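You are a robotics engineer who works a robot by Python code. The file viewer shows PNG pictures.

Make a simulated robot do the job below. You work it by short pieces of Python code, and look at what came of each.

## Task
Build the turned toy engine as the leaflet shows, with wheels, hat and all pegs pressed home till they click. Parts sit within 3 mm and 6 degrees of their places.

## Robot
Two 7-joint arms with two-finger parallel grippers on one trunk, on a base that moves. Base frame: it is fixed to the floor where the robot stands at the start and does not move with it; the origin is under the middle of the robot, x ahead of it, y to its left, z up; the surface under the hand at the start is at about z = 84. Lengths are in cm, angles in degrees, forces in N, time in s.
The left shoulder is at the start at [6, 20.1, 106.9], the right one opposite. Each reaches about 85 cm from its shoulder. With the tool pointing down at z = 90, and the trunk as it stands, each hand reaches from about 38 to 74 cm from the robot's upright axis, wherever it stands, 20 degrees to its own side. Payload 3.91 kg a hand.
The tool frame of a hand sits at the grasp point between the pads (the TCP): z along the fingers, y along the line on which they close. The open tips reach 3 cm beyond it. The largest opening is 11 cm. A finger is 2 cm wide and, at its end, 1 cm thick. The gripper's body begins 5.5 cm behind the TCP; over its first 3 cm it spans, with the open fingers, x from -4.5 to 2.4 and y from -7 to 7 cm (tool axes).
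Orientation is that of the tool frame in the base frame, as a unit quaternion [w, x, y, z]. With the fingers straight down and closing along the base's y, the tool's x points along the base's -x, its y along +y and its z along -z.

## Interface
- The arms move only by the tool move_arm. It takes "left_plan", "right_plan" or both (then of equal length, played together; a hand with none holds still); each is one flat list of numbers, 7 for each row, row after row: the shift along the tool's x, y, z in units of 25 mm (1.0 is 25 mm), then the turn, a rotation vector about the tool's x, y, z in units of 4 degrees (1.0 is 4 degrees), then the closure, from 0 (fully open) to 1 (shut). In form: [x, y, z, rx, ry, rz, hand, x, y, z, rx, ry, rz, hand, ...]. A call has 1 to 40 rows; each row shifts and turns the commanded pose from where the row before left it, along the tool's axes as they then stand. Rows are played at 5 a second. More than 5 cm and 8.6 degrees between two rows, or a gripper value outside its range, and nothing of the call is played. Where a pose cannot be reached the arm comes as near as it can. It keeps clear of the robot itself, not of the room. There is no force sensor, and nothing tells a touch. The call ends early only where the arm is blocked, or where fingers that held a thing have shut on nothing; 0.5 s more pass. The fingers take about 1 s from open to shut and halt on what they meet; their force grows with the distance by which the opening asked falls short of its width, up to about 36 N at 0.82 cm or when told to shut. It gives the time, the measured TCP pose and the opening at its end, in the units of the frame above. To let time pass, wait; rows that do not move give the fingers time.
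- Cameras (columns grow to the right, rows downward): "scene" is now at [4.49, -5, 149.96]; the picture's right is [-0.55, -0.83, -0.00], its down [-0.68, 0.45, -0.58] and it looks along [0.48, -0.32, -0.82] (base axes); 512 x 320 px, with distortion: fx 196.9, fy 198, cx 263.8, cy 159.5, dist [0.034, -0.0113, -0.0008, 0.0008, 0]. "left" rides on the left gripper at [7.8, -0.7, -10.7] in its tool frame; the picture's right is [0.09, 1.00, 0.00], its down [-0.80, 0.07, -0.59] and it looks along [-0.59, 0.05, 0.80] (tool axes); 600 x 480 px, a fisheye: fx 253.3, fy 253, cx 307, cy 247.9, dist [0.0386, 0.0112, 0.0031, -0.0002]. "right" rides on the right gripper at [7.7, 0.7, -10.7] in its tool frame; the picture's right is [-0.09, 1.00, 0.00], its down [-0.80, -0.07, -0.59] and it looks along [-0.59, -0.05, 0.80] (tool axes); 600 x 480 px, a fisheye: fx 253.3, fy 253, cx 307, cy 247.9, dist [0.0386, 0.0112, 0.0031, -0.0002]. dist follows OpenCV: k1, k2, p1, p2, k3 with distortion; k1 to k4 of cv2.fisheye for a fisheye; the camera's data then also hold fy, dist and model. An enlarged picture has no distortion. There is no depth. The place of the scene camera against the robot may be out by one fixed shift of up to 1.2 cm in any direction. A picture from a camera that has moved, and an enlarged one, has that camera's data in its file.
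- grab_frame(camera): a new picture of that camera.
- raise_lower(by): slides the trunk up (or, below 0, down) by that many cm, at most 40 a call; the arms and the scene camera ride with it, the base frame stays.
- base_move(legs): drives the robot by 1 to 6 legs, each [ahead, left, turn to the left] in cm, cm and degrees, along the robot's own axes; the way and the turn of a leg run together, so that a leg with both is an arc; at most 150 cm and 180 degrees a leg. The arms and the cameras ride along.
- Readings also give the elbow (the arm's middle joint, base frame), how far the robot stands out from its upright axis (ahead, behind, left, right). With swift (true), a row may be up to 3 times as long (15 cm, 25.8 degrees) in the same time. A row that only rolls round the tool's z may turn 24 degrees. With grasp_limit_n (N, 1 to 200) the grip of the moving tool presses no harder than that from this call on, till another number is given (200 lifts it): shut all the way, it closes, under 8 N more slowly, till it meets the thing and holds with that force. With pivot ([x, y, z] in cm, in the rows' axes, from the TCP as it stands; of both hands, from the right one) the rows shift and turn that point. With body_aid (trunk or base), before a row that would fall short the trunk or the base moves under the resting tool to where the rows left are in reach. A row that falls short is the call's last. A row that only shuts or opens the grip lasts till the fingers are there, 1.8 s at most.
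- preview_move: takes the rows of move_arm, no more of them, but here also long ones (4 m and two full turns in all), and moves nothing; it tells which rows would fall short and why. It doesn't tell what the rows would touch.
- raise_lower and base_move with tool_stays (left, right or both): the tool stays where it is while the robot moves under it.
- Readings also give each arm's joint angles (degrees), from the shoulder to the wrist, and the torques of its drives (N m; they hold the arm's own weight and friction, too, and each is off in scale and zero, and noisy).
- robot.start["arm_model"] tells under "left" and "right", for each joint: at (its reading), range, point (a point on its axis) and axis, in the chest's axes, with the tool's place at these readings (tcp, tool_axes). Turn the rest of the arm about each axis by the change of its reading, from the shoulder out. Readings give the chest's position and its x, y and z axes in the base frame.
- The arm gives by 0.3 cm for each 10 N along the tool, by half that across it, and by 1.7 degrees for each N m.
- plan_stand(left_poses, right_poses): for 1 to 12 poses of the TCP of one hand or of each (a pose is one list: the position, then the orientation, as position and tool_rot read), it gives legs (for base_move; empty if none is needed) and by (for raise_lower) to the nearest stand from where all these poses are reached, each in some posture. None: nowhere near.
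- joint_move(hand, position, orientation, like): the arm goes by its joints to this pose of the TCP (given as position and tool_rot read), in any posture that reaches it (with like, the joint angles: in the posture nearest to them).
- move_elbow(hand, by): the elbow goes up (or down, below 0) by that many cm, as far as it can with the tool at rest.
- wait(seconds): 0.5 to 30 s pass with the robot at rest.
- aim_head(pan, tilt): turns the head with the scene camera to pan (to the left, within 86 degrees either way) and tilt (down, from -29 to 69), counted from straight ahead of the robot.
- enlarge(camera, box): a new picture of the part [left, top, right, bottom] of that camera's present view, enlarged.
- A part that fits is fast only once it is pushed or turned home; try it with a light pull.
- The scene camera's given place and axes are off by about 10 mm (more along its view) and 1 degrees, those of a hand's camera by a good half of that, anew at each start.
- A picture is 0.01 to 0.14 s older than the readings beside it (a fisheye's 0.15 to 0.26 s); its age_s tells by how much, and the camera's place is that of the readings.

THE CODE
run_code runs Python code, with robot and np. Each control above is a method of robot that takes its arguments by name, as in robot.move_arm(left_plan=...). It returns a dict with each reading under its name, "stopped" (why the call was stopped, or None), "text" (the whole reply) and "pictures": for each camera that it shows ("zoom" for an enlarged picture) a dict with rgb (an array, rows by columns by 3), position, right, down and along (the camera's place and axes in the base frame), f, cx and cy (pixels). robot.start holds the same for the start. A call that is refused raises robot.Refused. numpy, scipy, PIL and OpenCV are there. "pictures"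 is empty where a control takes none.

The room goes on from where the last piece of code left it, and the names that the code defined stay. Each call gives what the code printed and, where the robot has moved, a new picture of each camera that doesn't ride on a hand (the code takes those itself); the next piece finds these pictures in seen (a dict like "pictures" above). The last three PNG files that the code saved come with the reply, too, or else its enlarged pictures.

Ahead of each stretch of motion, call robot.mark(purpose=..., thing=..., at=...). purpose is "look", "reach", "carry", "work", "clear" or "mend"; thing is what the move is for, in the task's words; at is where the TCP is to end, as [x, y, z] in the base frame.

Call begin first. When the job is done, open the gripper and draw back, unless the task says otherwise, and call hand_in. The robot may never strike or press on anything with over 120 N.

Request:
begin()

```text
The code runs in /workdir/runs/start0.
clock: 0.0
left_position: [30.46, -4.73, 116.62]
left_tool_rot: [-0.001, 0.001, 1.0, 0.001]
left_opening: 11.03
left_joint angles: [-50.4, 21.8, 4.8, 89.7, -13.1, 85.4, 58.1]
left_joint torques: [-3.2, -6.64, 2.27, -7.2, -0.09, 0.07, -0.03]
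left_elbow: [14.15, 21.63, 139.58]
right_position: [29.8, -43.07, 109.48]
right_tool_rot: [0.001, 0.001, 1.0, 0.001]
right_opening: 11.02
right_joint angles: [29.7, -6.3, 0.1, 103.6, -18.1, 73.3, -25.8]
right_joint torques: [-1.31, -7.31, 1.66, -5.7, -0.01, 0.04, 0.06]
right_elbow: [2.9, -30.13, 139.17]
trunk travel left (down, up): [-51.3, 7.7]
robot x, y, heading: [0.17, 0.32, -0.2]
stands out: [35.7, 28.7, 29.8, 50.0]
chest position: [0.06, -0.0, 106.87]
chest axes: [[1.0, 0.0, -0.001], [0.0, 1.0, 0.0009], [0.001, -0.0009, 1.0]]
head pan, tilt: [-33.5, 54.7]
at 0 s; pictures: scene
```

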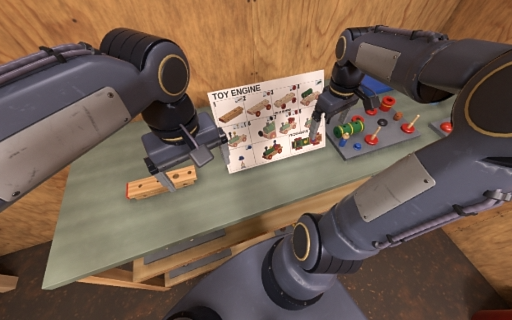

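```python
from PIL import Image
import cv2, json
def save(p,name):
    Image.fromarray(p['rgb']).save(name)
print(robot.start.keys())
r=robot.enlarge(camera='scene',box=[200,60,340,180])
print(r['text'])
z=r['pictures']['zoom']; print({k:(v.shape if k=='rgb' else v) for k,v in z.items()})
save(z,'leaf.png')
for c in ['left','right']:
    r=robot.grab_frame(camera=c); p=r['pictures'][c]; save(p,c+'.png'); print({k:(v.shape if k=='rgb' else v) for k,v in p.items()})
print(robot.start['arm_model'])
```

```text
dict_keys(['stopped', 'text', 'clock', 'left_position', 'left_tool_rot', 'left_opening', 'left_joint angles', 'left_joint torques', 'left_elbow', 'right_position', 'right_tool_rot', 'right_opening', 'right_joint angles', 'right_joint torques', 'right_elbow', 'trunk travel left (down, up)', 'robot x, y, heading', 'stands out', 'chest position', 'chest axes', 'head pan, tilt', 'pictures', 'arm_model'])
2.70 times; it has an f, cx and cy of its own
{'position': array([  4.49,  -5.  , 149.96]), 'right': array([-5.516e-01, -8.341e-01, -2.000e-04]), 'down': array([-0.6812,  0.4506, -0.577 ]), 'along': array([ 0.4814, -0.3181, -0.8167]), 'f': 532.0, 'cx': 239.4, 'cy': 264.9, 'age_s': 0.029, 'rgb': (320, 512, 3)}
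{'position': array([ 22.87,  -5.32, 127.45]), 'right': array([-0.0888,  0.996 ,  0.003 ]), 'down': array([0.8017, 0.0697, 0.5936]), 'along': array([ 0.5911,  0.0551, -0.8048]), 'f': 253.3, 'cx': 307.0, 'cy': 247.9, 'fy': 253.0, 'dist': array([ 0.0386,  0.0112,  0.0031, -0.0002]), 'model': 'fisheye', 'age_s': 0.22, 'rgb': (480, 600, 3)}
{'position': array([ 22.15, -42.41, 120.17]), 'right': array([0.0889, 0.996 , 0.001 ]), 'down': array([ 0.8006, -0.0721,  0.5949]), 'along': array([ 0.5925, -0.052 , -0.8038]), 'f': 253.3, 'cx': 307.0, 'cy': 247.9, 'fy': 253.0, 'dist': array([ 0.0386,  0.0112,  0.0031, -0.0002]), 'model': 'fisheye', 'age_s': 0.226, 'rgb': (480, 600, 3)}
{'left': {'at': [-50.36, 21.8, 4.83, 89.72, -13.14, 85.41, 58.12], 'range': [[-129.0, 129.0], [-84.0, 118.0], [-147.0, 147.0], [2.0, 152.0], [-164.0, 164.0], [-115.0, 115.0], [-172.0, 172.0]], 'point': [[5.91, 14.71, -15.1], [5.9, 20.24, 0.01], [8.29, 20.75, 9.85], [13.88, 21.95, 32.81], [19.13, 13.5, 32.02], [30.31, -4.46, 30.35], [30.31, -4.46, 23.35]], 'axis': [[-0.0009, 0.3438, 0.9391], [0.7703, 0.5991, -0.2186], [-0.236, -0.0506, -0.9704], [0.8174, 0.5296, -0.2264], [-0.5266, 0.8464, 0.0789], [0.8491, 0.5282, 0.0003], [-0.0009, 0.0009, 1.0]], 'slides': [False, False, False, False, False, False, False], 'tcp': [30.32, -4.48, 9.85], 'tool_axes': [[-1.0, 0.0, -0.0009], [0.0, 1.0, -0.0009], [0.0009, -0.0009, -1.0]]}, 'right': {'at': [29.68, -6.3, 0.06, 103.63, -18.11, 73.27, -25.81], 'range': [[-129.0, 129.0], [-84.0, 118.0], [-147.0, 147.0], [2.0, 152.0], [-164.0, 164.0], [-115.0, 115.0], [-172.0, 172.0]], 'point': [[5.91, -14.54, -15.08], [5.9, -20.04, 0.05], [4.92, -22.97, 9.7], [2.64, -29.81, 32.24], [11.25, -33.97, 29.38], [29.55, -42.82, 23.3], [29.56, -42.83, 16.3]], 'axis': [[0.0009, 0.342, -0.9397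], [0.4949, 0.8164, 0.2976], [-0.0963, -0.2889, 0.9525], [0.494, 0.8169, 0.2977], [0.8625, -0.4171, -0.2867], [0.4354, 0.9003, -0.0002], [0.0011, -0.0007, -1.0]], 'slides': [False, False, False, False, False, False, False], 'tcp': [29.58, -42.84, 2.8], 'tool_axes': [[-1.0, 0.0, -0.0011], [0.0, 1.0, -0.0008], [0.0011, -0.0007, -1.0]]}}
at 0 s; pictures: leaf.png, left.png, right.png
```

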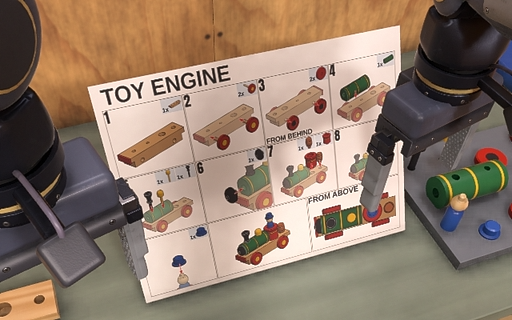

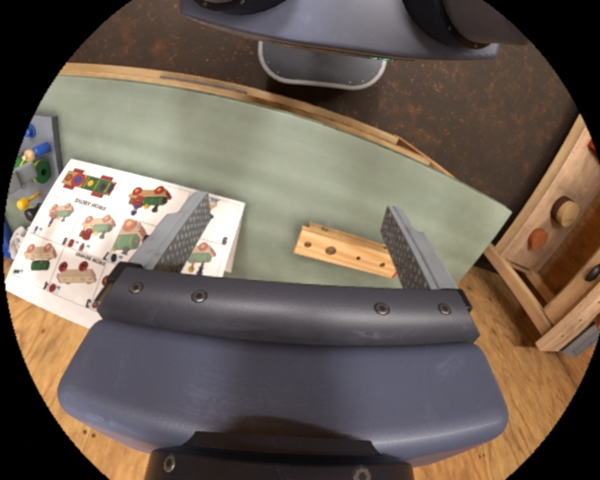

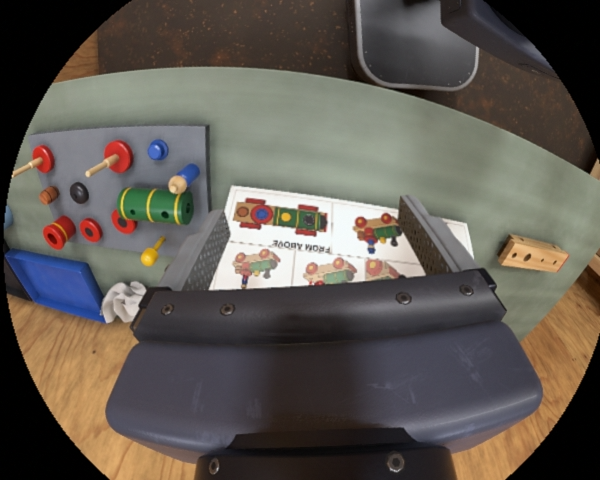

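```python
def zoom(cam,box,name=None,scale=2):
    r=robot.enlarge(camera=cam,box=[int(b) for b in box]); z=r['pictures']['zoom']
    if name:
        im=Image.fromarray(z['rgb']); im=im.resize((im.width*scale,im.height*scale),Image.LANCZOS); im.save(name)
    return z
z=zoom('scene',[210,85,275,126],'a.png'); print(z['f'])
z=zoom('scene',[265,72,330,113],'b.png')
z=zoom('scene',[215,112,280,153],'c.png')
```

```text
1555.2
at 0 s; pictures: a.png, b.png, c.png
```

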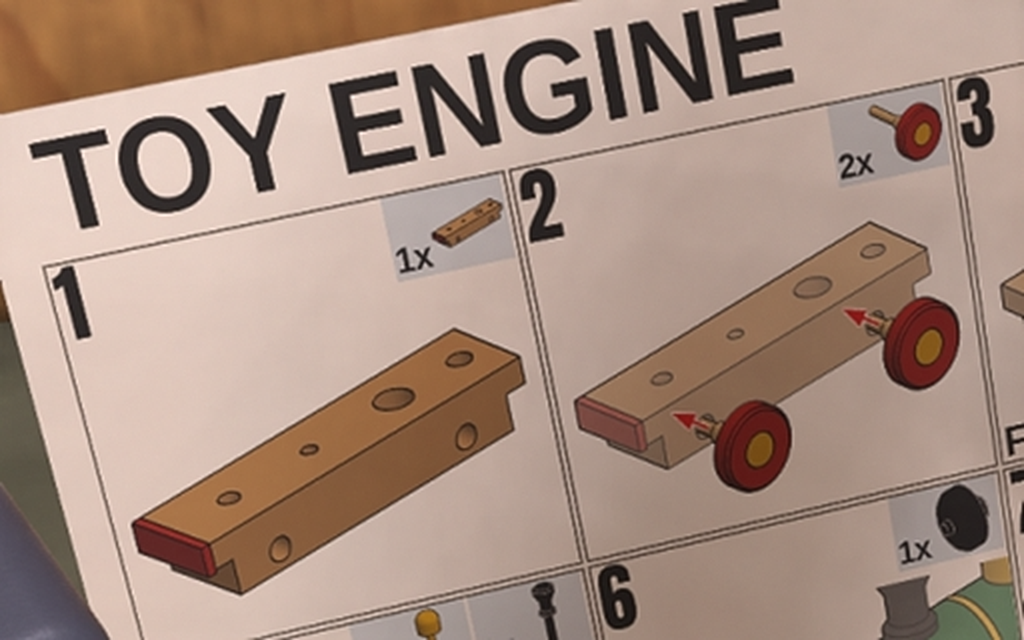

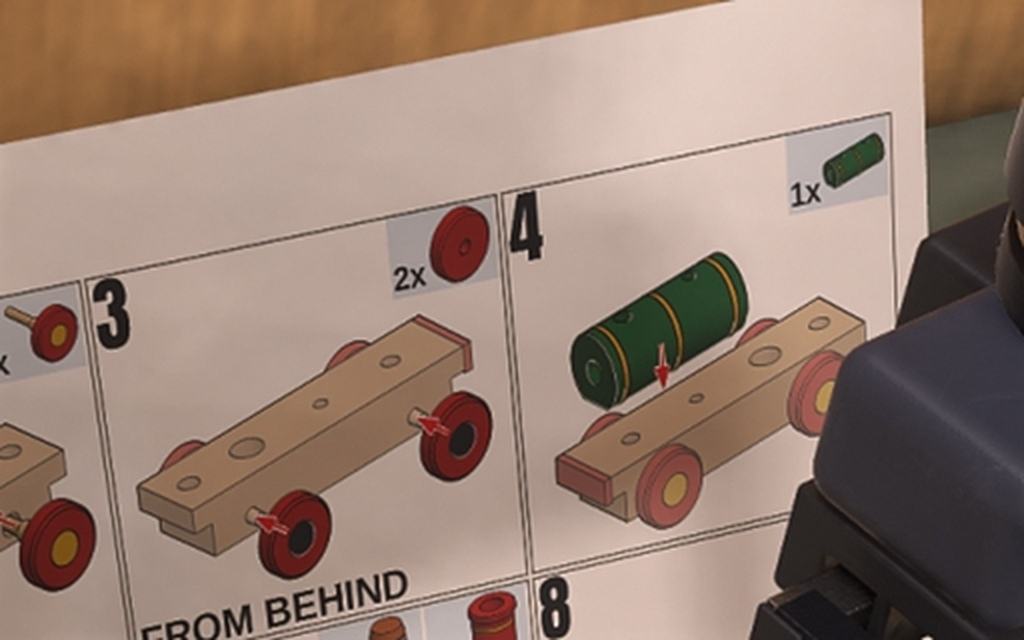

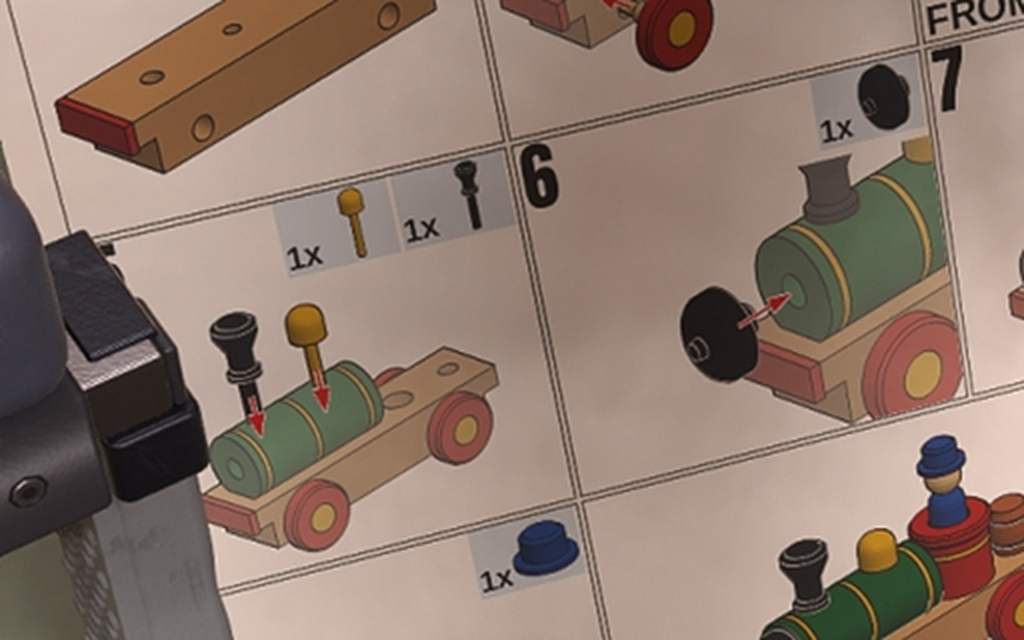

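```python
z=zoom('scene',[268,100,333,141],'a.png'); print(z['f'])
z=zoom('scene',[222,135,287,176],'b.png')
z=zoom('scene',[270,125,335,166],'c.png')
```

```text
1551.0
at 0 s; pictures: a.png, b.png, c.png
```

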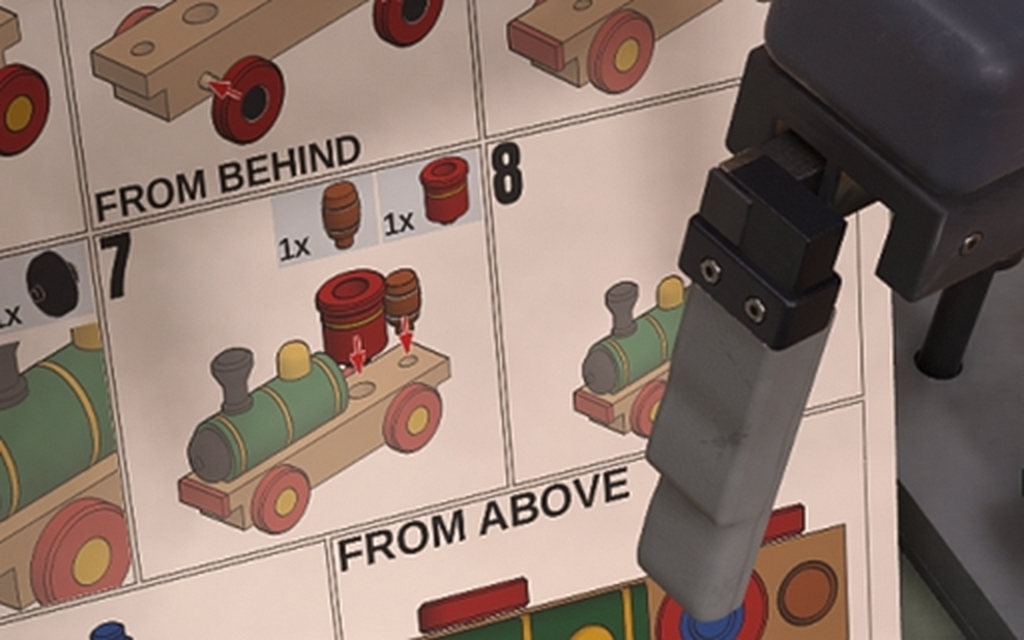

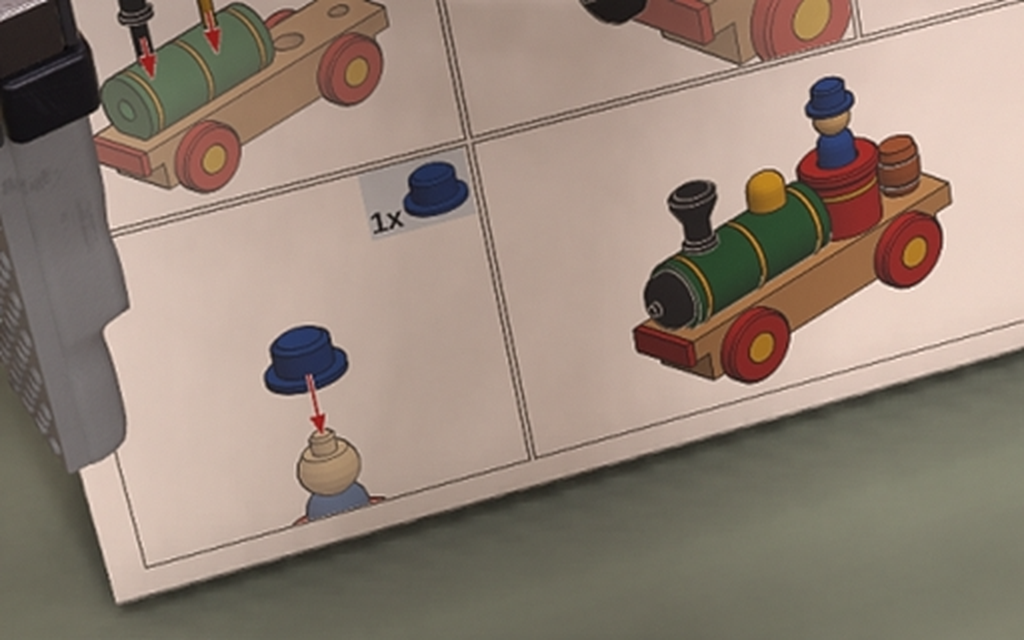

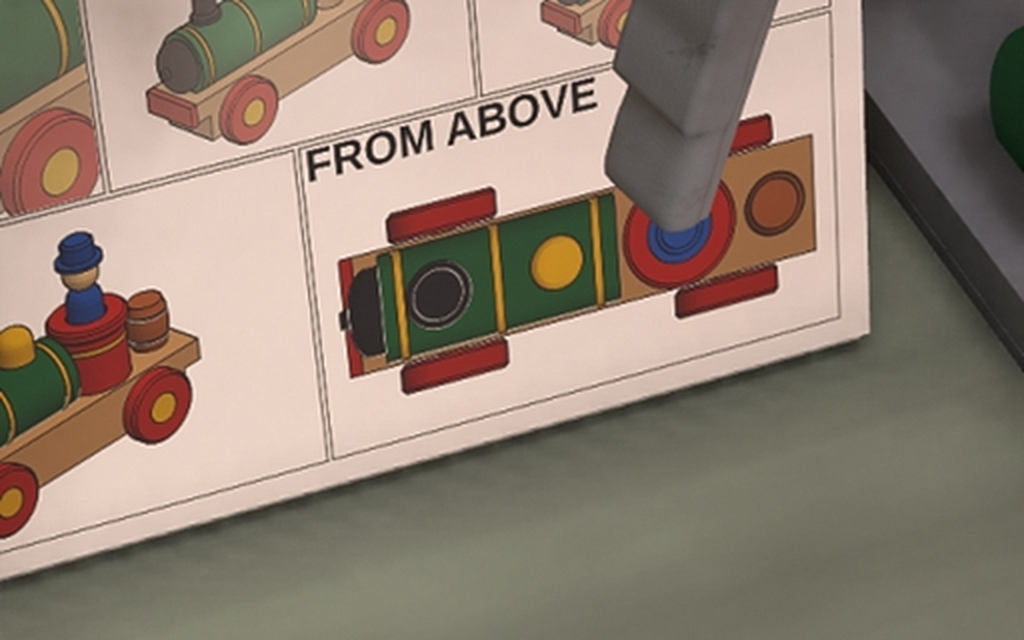

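```python
z=zoom('scene',[320,85,460,172],'a.png'); print(z['f'])
z=zoom('right',[10,110,230,286],'b.png'); print(z['f'],z['rgb'].shape)
z=zoom('scene',[115,150,210,210],'c.png')
```

```text
733.4
250.2 (600, 600, 3)
at 0 s; pictures: a.png, b.png, c.png
```

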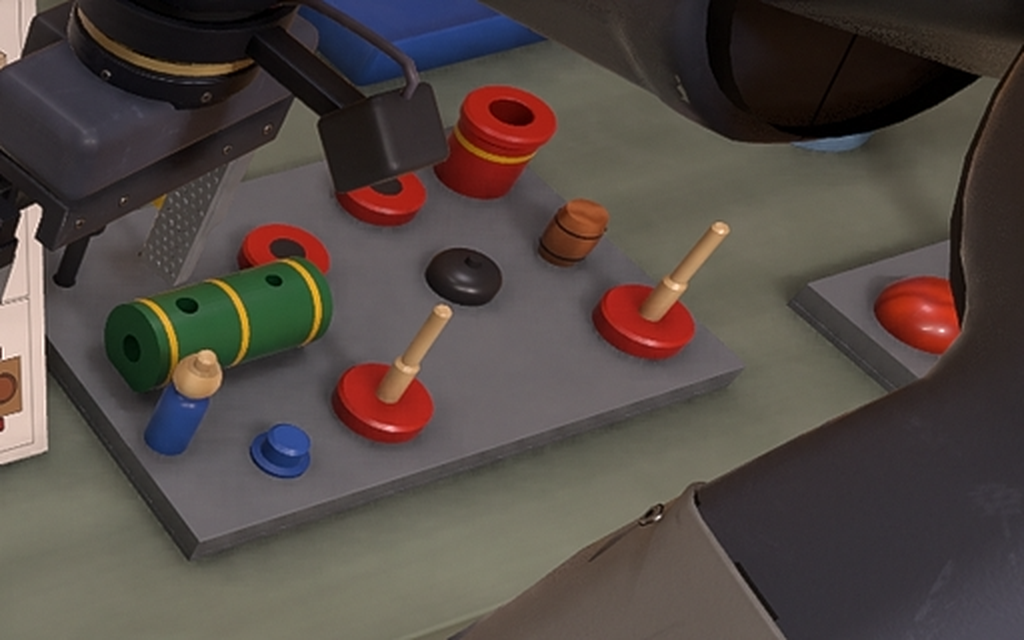

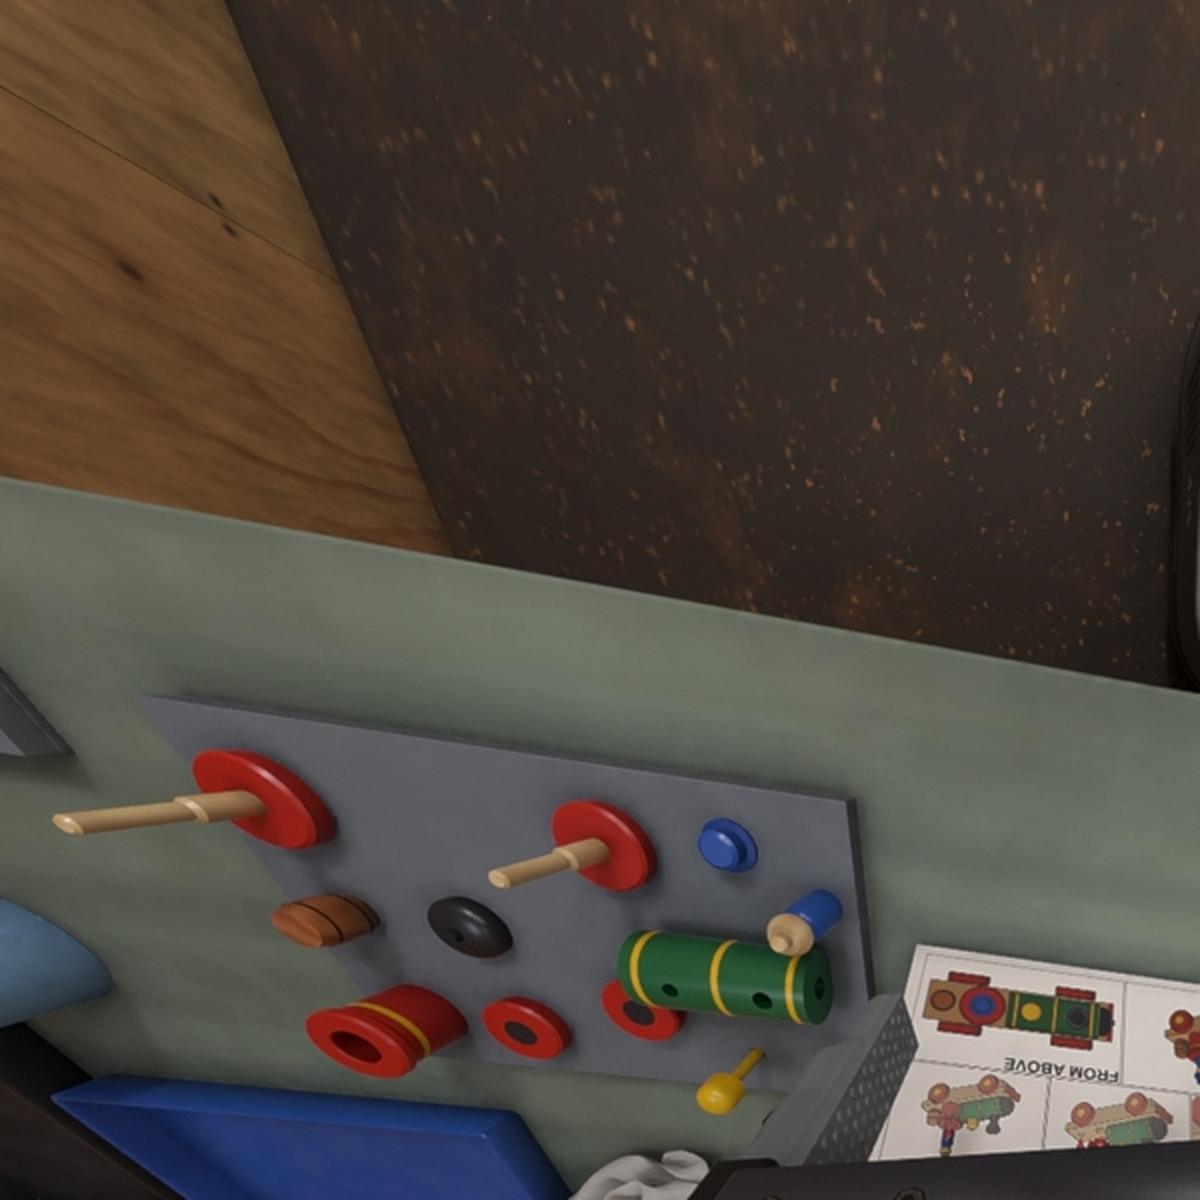

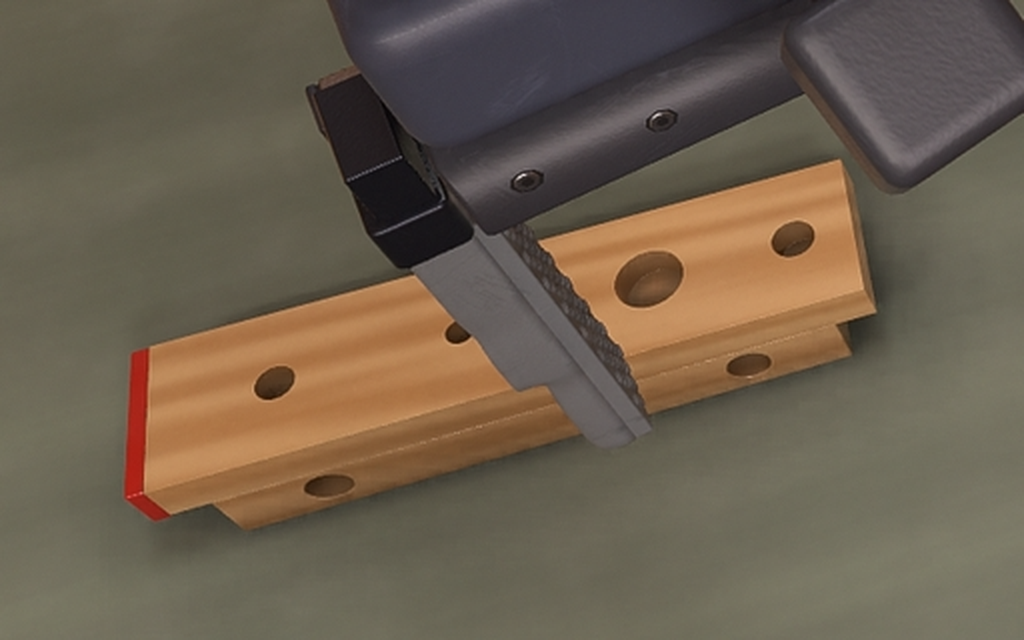

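```python
from scipy.spatial.transform import Rotation as Rot
np.set_printoptions(precision=3,suppress=True,linewidth=160)
def ray(p,u,v,scale=1):
    if scale!=1:
        u=(u+0.5)/scale-0.5; v=(v+0.5)/scale-0.5
    if 'dist' in p and p.get('dist') is not None:
        K=np.array([[p['f'],0,p['cx']],[0,p.get('fy',p['f']),p['cy']],[0,0,1]])
        pt=np.array([[[u,v]]],float)
        if p.get('model')=='fisheye': x,y=cv2.fisheye.undistortPoints(pt,K,np.array(p['dist']))[0,0]
        else: x,y=cv2.undistortPoints(pt,K,np.array(p['dist']))[0,0]
    else:
        x=(u-p['cx'])/p['f']; y=(v-p['cy'])/p.get('fy',p['f'])
    d=np.array(p['right'])*x+np.array(p['down'])*y+np.array(p['along'])
    return np.array(p['position'],float),d/np.linalg.norm(d)
def onz(p,u,v,z,scale=1):
    o,d=ray(p,u,v,scale); return o+d*(z-o[2])/d[2]
def tri(rays):
    A=np.zeros((3,3));b=np.zeros(3)
    for o,d in rays:
        M=np.eye(3)-np.outer(d,d);A+=M;b+=M@o
    x=np.linalg.solve(A,b)
    return x,[round(float(np.linalg.norm(np.cross(x-o,d))),3) for o,d in rays]
def proj(p,X,scale=1):
    X=np.atleast_2d(np.array(X,float))-np.array(p['position'])
    c=np.stack([X@np.array(p['right']),X@np.array(p['down']),X@np.array(p['along'])],1)
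    if 'dist' in p and p.get('dist') is not None:
        K=np.array([[p['f'],0,p['cx']],[0,p.get('fy',p['f']),p['cy']],[0,0,1]])
        if p.get('model')=='fisheye': uv=cv2.fisheye.projectPoints(c[None],np.zeros(3),np.zeros(3),K,np.array(p['dist']))[0].reshape(-1,2)
        else: uv=cv2.projectPoints(c,np.zeros(3),np.zeros(3),K,np.array(p['dist']))[0].reshape(-1,2)
    else:
        uv=np.stack([c[:,0]/c[:,2]*p['f']+p['cx'],c[:,1]/c[:,2]*p.get('fy',p['f'])+p['cy']],1)
    return (uv+0.5)*scale-0.5
S0={}
S0['ch_s']=zoom('scene',[115,150,210,210],None)
S0['ch_l']=zoom('left',[285,195,405,315],'a.png')
S0['ch_r']=zoom('right',[490,215,580,295],'b.png')
S0['leaf_r']=zoom('right',[215,235,300,300],'c.png')
for k,z in S0.items(): print(k,{k:(v.shape if k=='rgb' else v) for k,v in z.items()})
p=robot.start['pictures']['scene']
for n,uv in dict(tableNL=(43,288),tableN2=(300,198),tableFL=(70,150),leafL=(229,173),leafR=(325,146),matNL=(344,160),matNR=(420,135),mat2=(428,126),chF=(137,199),chR=(194,183)).items():
    print(n,onz(p,*uv,84))
```

```text
ch_s {'position': array([  4.49,  -5.  , 149.96]), 'right': array([-0.552, -0.834, -0.   ]), 'down': array([-0.681,  0.451, -0.577]), 'along': array([ 0.481, -0.318, -0.817]), 'f': 1060.2, 'cx': 795.6, 'cy': 50.5, 'age_s': 0.029, 'rgb': (320, 512, 3)}
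ch_l {'position': array([ 22.87,  -5.32, 127.45]), 'right': array([-0.089,  0.996,  0.003]), 'down': array([0.802, 0.07 , 0.594]), 'along': array([ 0.591,  0.055, -0.805]), 'f': 1188.1, 'cx': 107.0, 'cy': 263.1, 'age_s': 0.22, 'rgb': (600, 600, 3)}
ch_r {'position': array([ 22.15, -42.41, 120.17]), 'right': array([0.089, 0.996, 0.001]), 'down': array([ 0.801, -0.072,  0.595]), 'along': array([ 0.593, -0.052, -0.804]), 'f': 747.9, 'cx': -638.8, 'cy': 266.9, 'age_s': 0.226, 'rgb': (600, 600, 3)}
leaf_r {'position': array([ 22.15, -42.41, 120.17]), 'right': array([0.089, 0.996, 0.001]), 'down': array([ 0.801, -0.072,  0.595]), 'along': array([ 0.593, -0.052, -0.804]), 'f': 1689.2, 'cx': 646.7, 'cy': 161.6, 'age_s': 0.226, 'rgb': (600, 600, 3)}
tableNL [40.931 44.277 84.   ]
tableN2 [ 22.109 -32.245  84.   ]
tableFL [91.795 33.934 84.   ]
leafL [ 45.515 -15.793  84.   ]
leafR [ 34.761 -56.474  84.   ]
matNL [ 25.151 -57.76   84.   ]
matNR [ 16.353 -95.249  84.   ]
mat2 [  17.588 -103.218   84.   ]
chF [53.978 16.422 84.   ]
chR [48.888 -2.771 84.   ]
at 0 s; pictures: a.png, b.png, c.png
```

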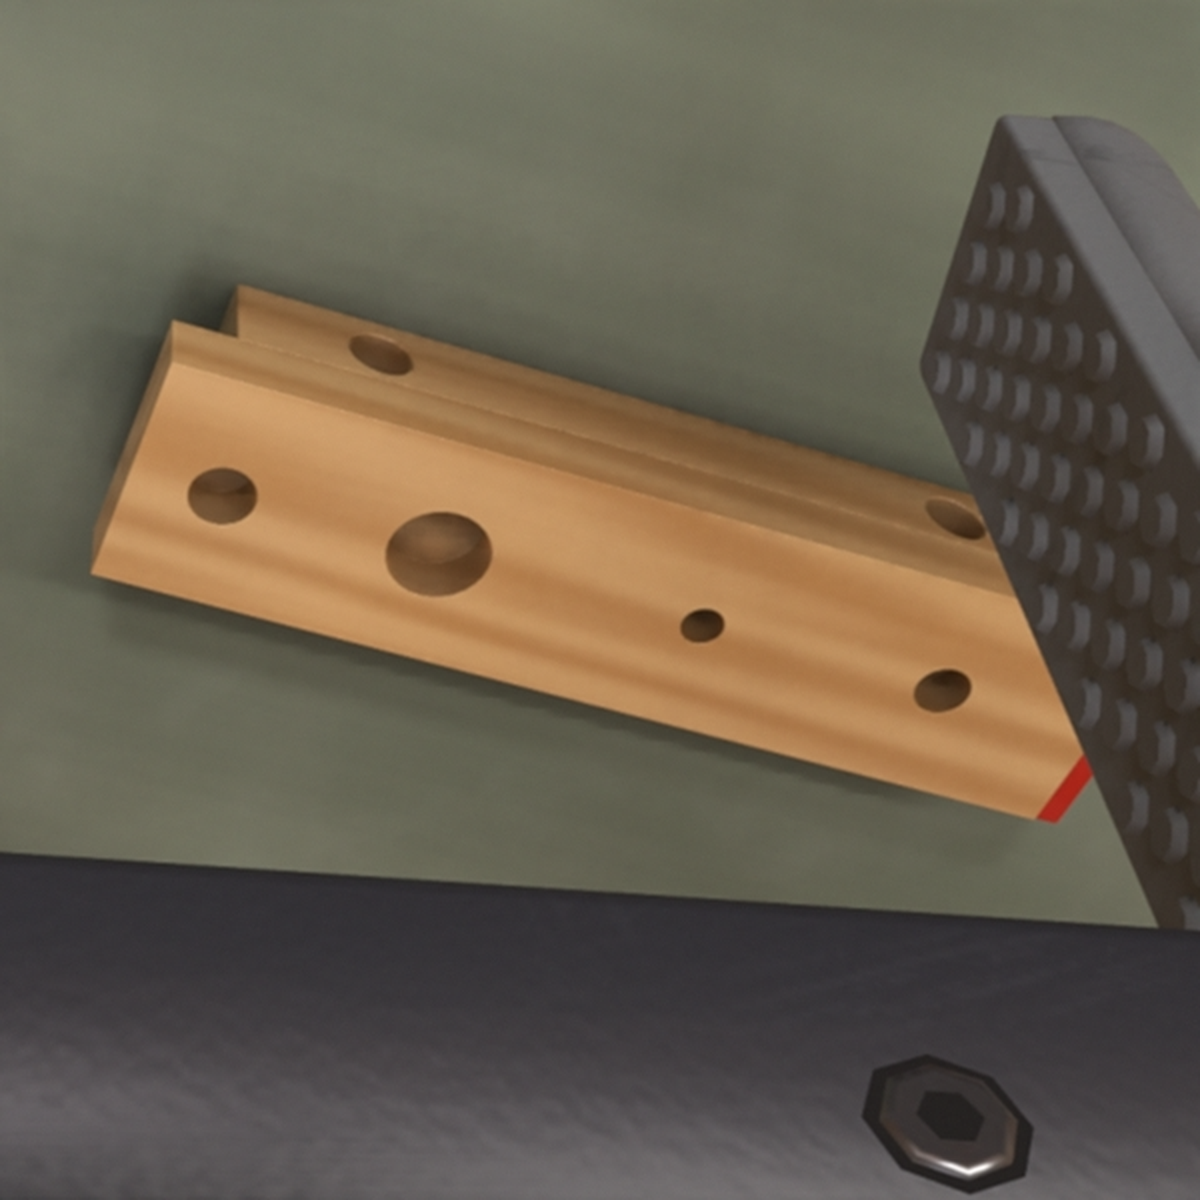

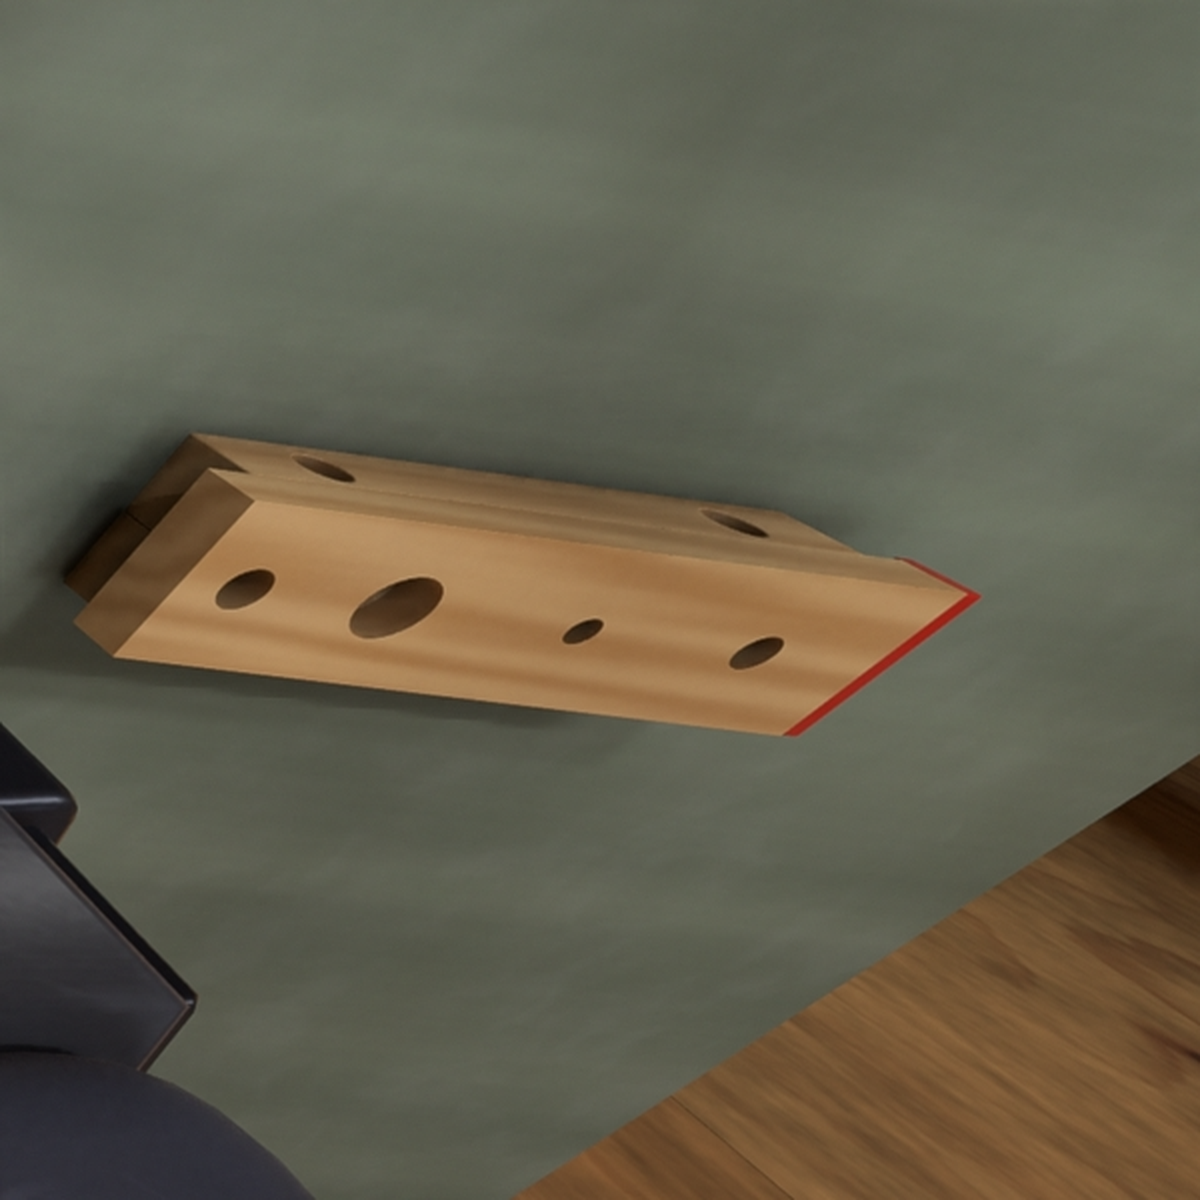

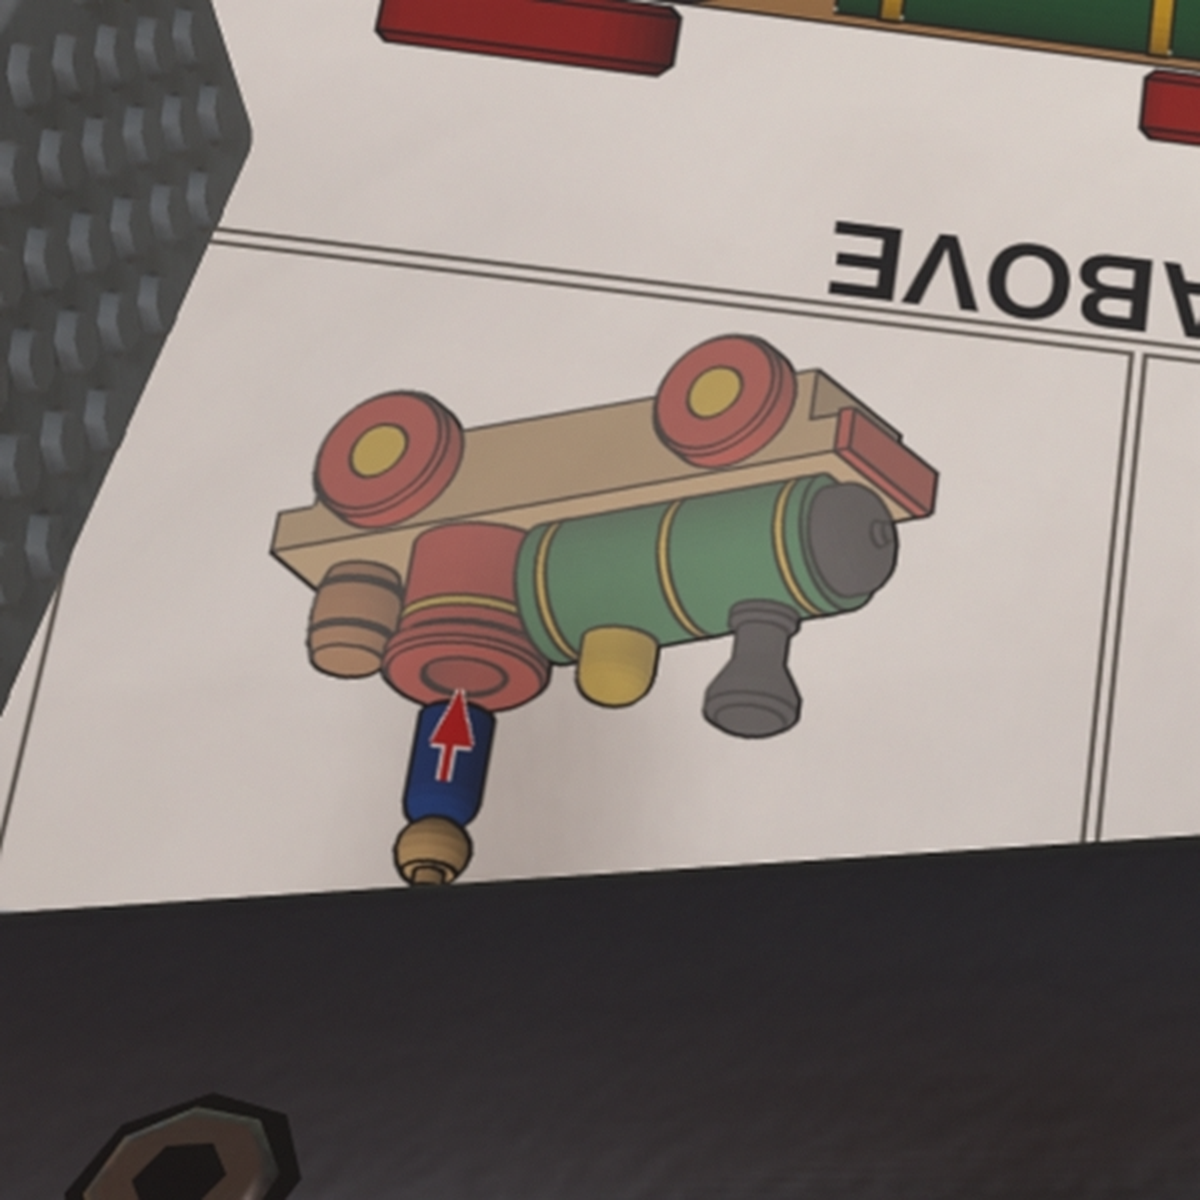

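```python
F={ 'h4':[(793,239),(222,495),(245,589)],'h3':[(649,278),(439,553),(396,607)],'h2':[None,(702,625),(583,631)],'h1':[(275,383),(942,690),(756,652)],
 'rearFar':[(838,160),(91,573),(114,656)],'rearNear':[(866,289),(173,362),(256,500)],'rearNearLow':[(876,313),(174,320),(213,468)],
 'botRearNear':[(853,354),(238,285),(192,434)],'axR':[(749,365),(381,354),(323,468)],'axF':[(329,486),(955,519),(735,523)],
 'frontFar':[(133,351),(1055,822),(797,736)],'frontNear':[(125,496),None,(981,596)],'botFrontNear':[(247,530),None,(780,511)]}
for n,v in F.items():
    rs=[ray(S0[k],*uv,2) for k,uv in zip(['ch_s','ch_l','ch_r'],v) if uv]
    print(n,*tri(rs))
S0['p1_s']=zoom('scene',[325,112,390,153],'a.png')
S0['p2_s']=zoom('scene',[362,92,427,133],'b.png')
S0['p1_r']=zoom('right',[105,135,215,275],'c.png')
```

```text
h4 [51.346 -2.861 87.893] [0.301, 0.39, 0.183]
h3 [52.509  1.787 87.842] [0.321, 0.42, 0.143]
h2 [54.278  8.177 87.368] [0.2, 0.2]
h1 [55.425 13.37  87.688] [0.328, 0.434, 0.117]
rearFar [53.54  -5.4   87.942] [0.285, 0.362, 0.171]
rearNear [48.17  -4.15  87.907] [0.337, 0.405, 0.215]
rearNearLow [48.137 -4.103 86.416] [0.291, 0.372, 0.236]
botRearNear [48.554 -2.76  84.196] [0.301, 0.403, 0.267]
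axR [49.344  0.332 85.257] [0.278, 0.396, 0.219]
axF [52.642 13.567 85.128] [0.287, 0.429, 0.164]
frontFar [59.123 16.998 87.715] [0.391, 0.482, 0.105]
frontNear [53.942 18.062 87.753] [0.092, 0.092]
botFrontNear [53.45  16.326 84.036] [0.028, 0.028]
at 0 s; pictures: a.png, b.png, c.png
```

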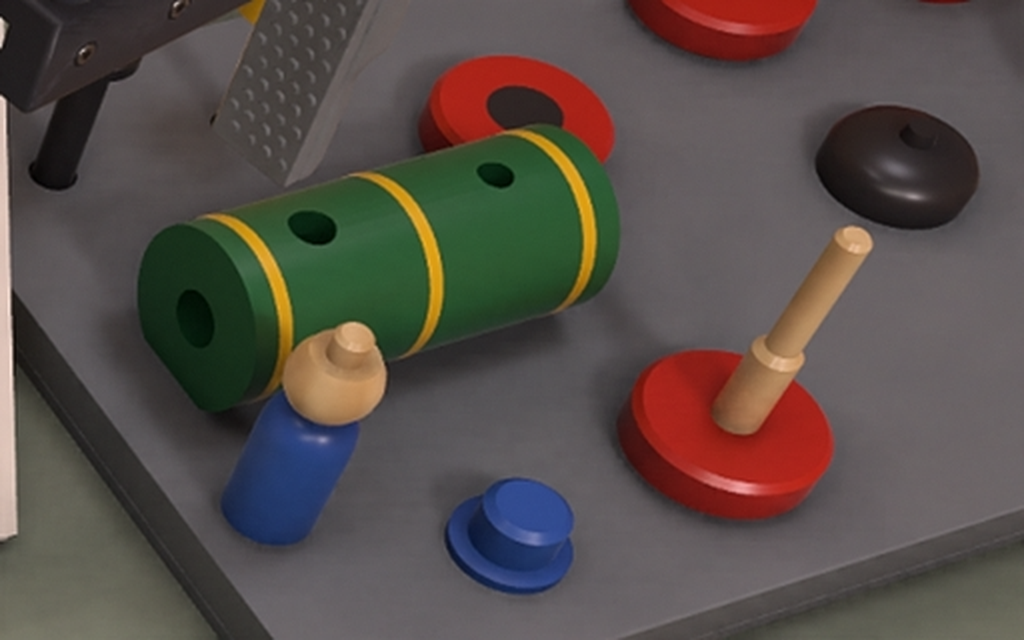

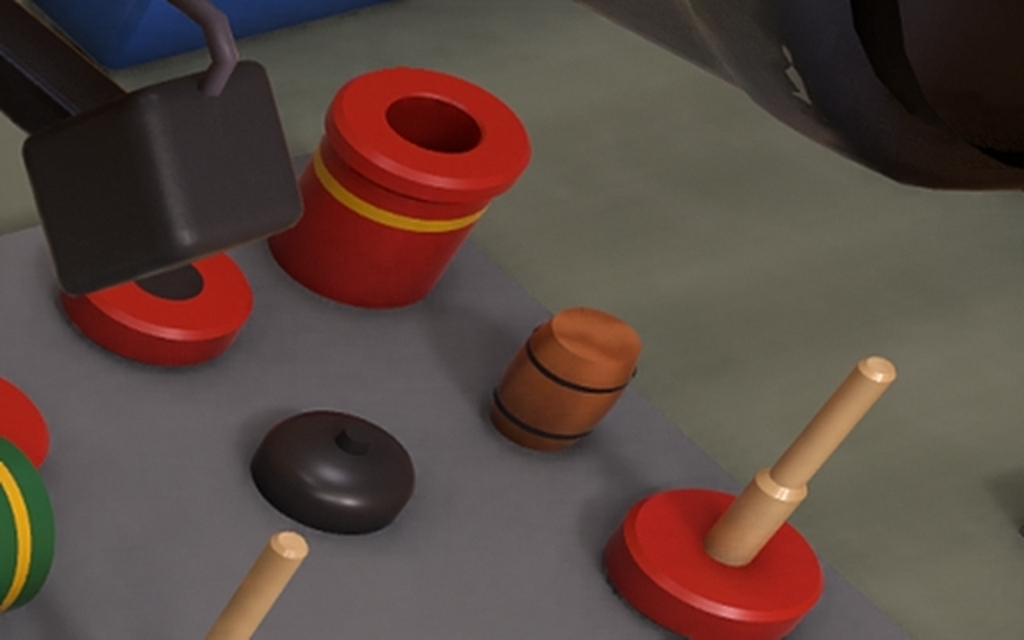

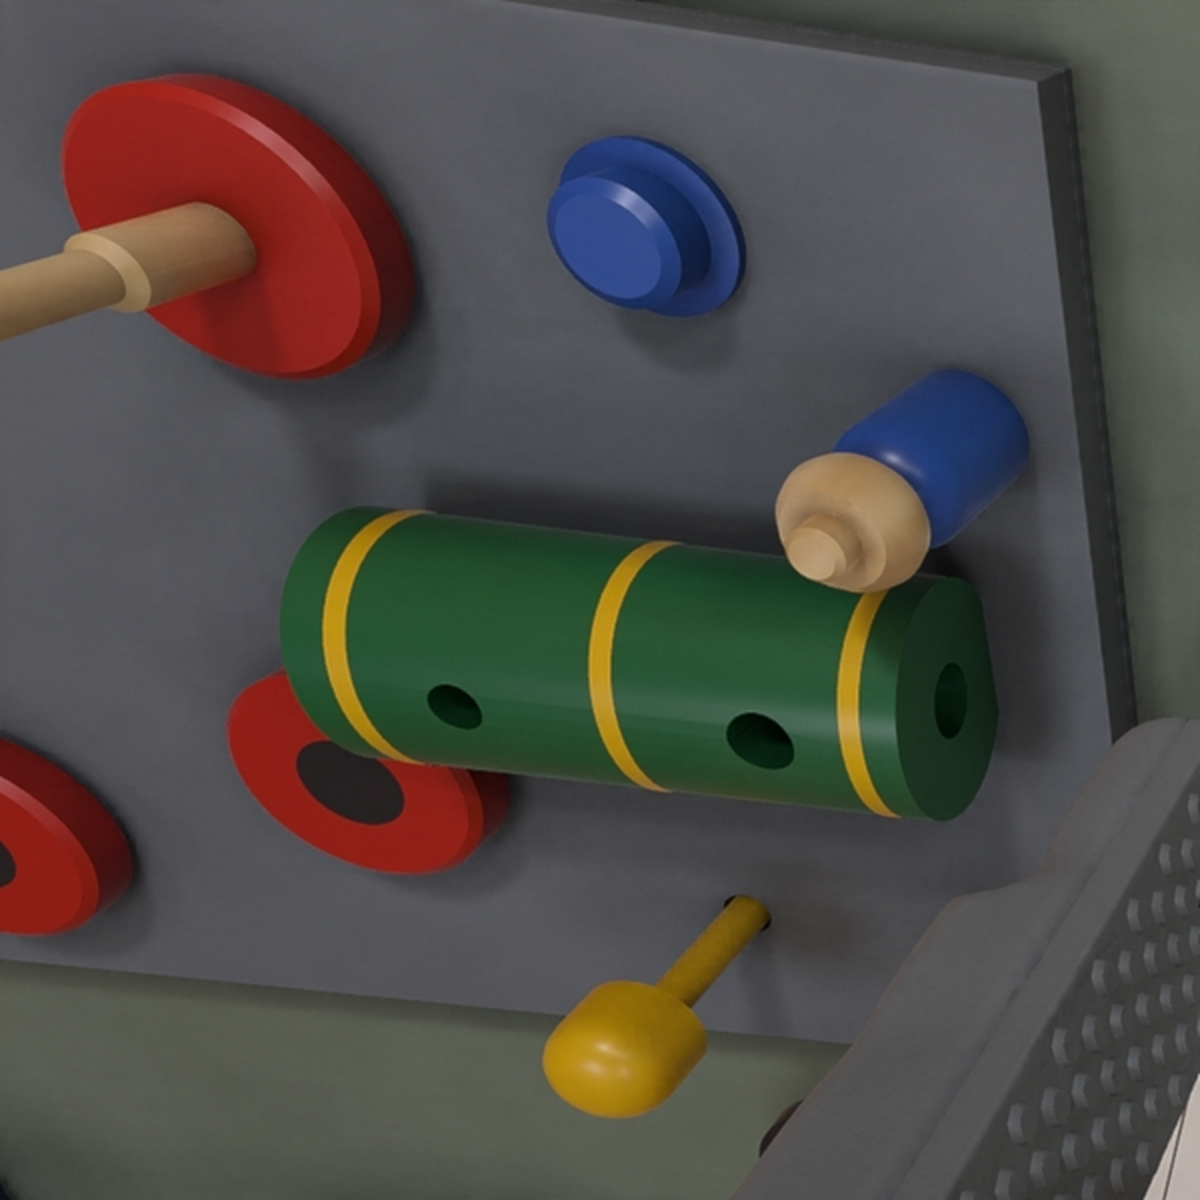

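```python
S0['p0_s']=zoom('scene',[320,85,460,172],None)
S0['p0_r']=zoom('right',[10,110,230,286],None)
def T(*a):
    return tri([ray(S0[k],*uv,2) for k,uv in a])
P={'hat_top':(('p1_s',(529,508)),('p1_r',(607,245))),
'drv_top':(('p1_s',(355,338)),('p1_r',(812,553))),
'boil_h1':(('p1_s',(312,228)),('p1_r',(760,740))),
'boil_h2':(('p1_s',(495,175)),('p1_r',(454,706))),
'boil_front':(('p1_s',(196,319)),('p1_r',(950,700))),
'mat_corner_top':(('p0_s',(198,543)),('p1_r',(1037,80))),
'mat_corner_bot':(('p0_s',(190,560)),('p1_r',(1071,68))),
'mat_corner2_top':(('p0_s',(745,367)),('p0_r',(135,695))),
'wheelA_top':(('p1_s',(524,112)),('p1_r',(350,783))),
'wheelB_top':(('p2_s',(168,275)),('p0_r',(520,1033))),
'ax1_tip':(('p1_s',(855,238)),('p0_r',(499,880))),
'ax2_tip':(('p2_s',(878,368)),('p0_r',(67,826))),
'cab_top':(('p2_s',(434,124)),('p0_r',(357,1047))),
'barrel_top':(('p2_s',(596,335)),('p0_r',(303,928))),
'door_top':(('p2_s',(357,438)),('p0_r',(455,937))),
'dome_foot':(('p1_s',(226,122)),('p1_r',(747,914))),
'leaf_BR':(('p0_s',(47,449)),('p0_r',(918,945))),
}
for n,a in P.items(): print(n,*T(*a))
print('funnel foot',onz(S0['p1_s'],54,173,85.5,2))
S0['L']=robot.grab_frame(camera='left')['pictures']['left'];S0['R']=robot.grab_frame(camera='right')['pictures']['right'];S0['S']=robot.start['pictures']['scene']
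print('leafBL',tri([ray(S0['S'],229.5,173.5),ray(S0['L'],245,203),ray(S0['R'],467,222)]))
print('leafTR',tri([ray(S0['S'],324,70),ray(S0['L'],6,289)]))
z=zoom('scene',[0,0,512,320],'a.png')
```

```text
hat_top [ 27.106 -65.925  86.483] [0.682, 0.682]
drv_top [ 30.43  -59.223  94.474] [0.677, 0.677]
boil_h1 [ 33.672 -61.487  94.343] [0.627, 0.627]
boil_h2 [ 33.145 -67.987  92.936] [0.723, 0.723]
boil_front [ 34.699 -59.862  91.093] [0.63, 0.63]
mat_corner_top [ 25.142 -56.894  85.898] [0.661, 0.661]
mat_corner_bot [ 25.078 -56.763  84.541] [0.731, 0.731]
mat_corner2_top [ 16.608 -99.77   81.447] [0.096, 0.096]
wheelA_top [ 35.21  -72.404  91.314] [0.748, 0.748]
wheelB_top [  58.18  -139.154   47.887] [0.401, 0.401]
ax1_tip [ 27.737 -79.469  87.886] [0.443, 0.443]
ax2_tip [ 22.522 -97.508  89.891] [0.267, 0.267]
cab_top [  39.157 -103.568   85.088] [0.664, 0.664]
barrel_top [  30.922 -104.291   81.318] [0.151, 0.151]
door_top [  34.599 -101.873   74.796] [0.124, 0.124]
dome_foot [ 38.86  -65.277  91.805] [0.479, 0.479]
leaf_BR [ 34.096 -54.448  86.692] [0.61, 0.61]
funnel foot [ 43.236 -65.696  85.5  ]
leafBL (array([ 44.708, -15.355,  84.931]), [0.35, 0.346, 0.161])
leafTR (array([ 51.758, -63.207, 108.091]), [0.601, 0.601])
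at 0 s; pictures: a.png
```

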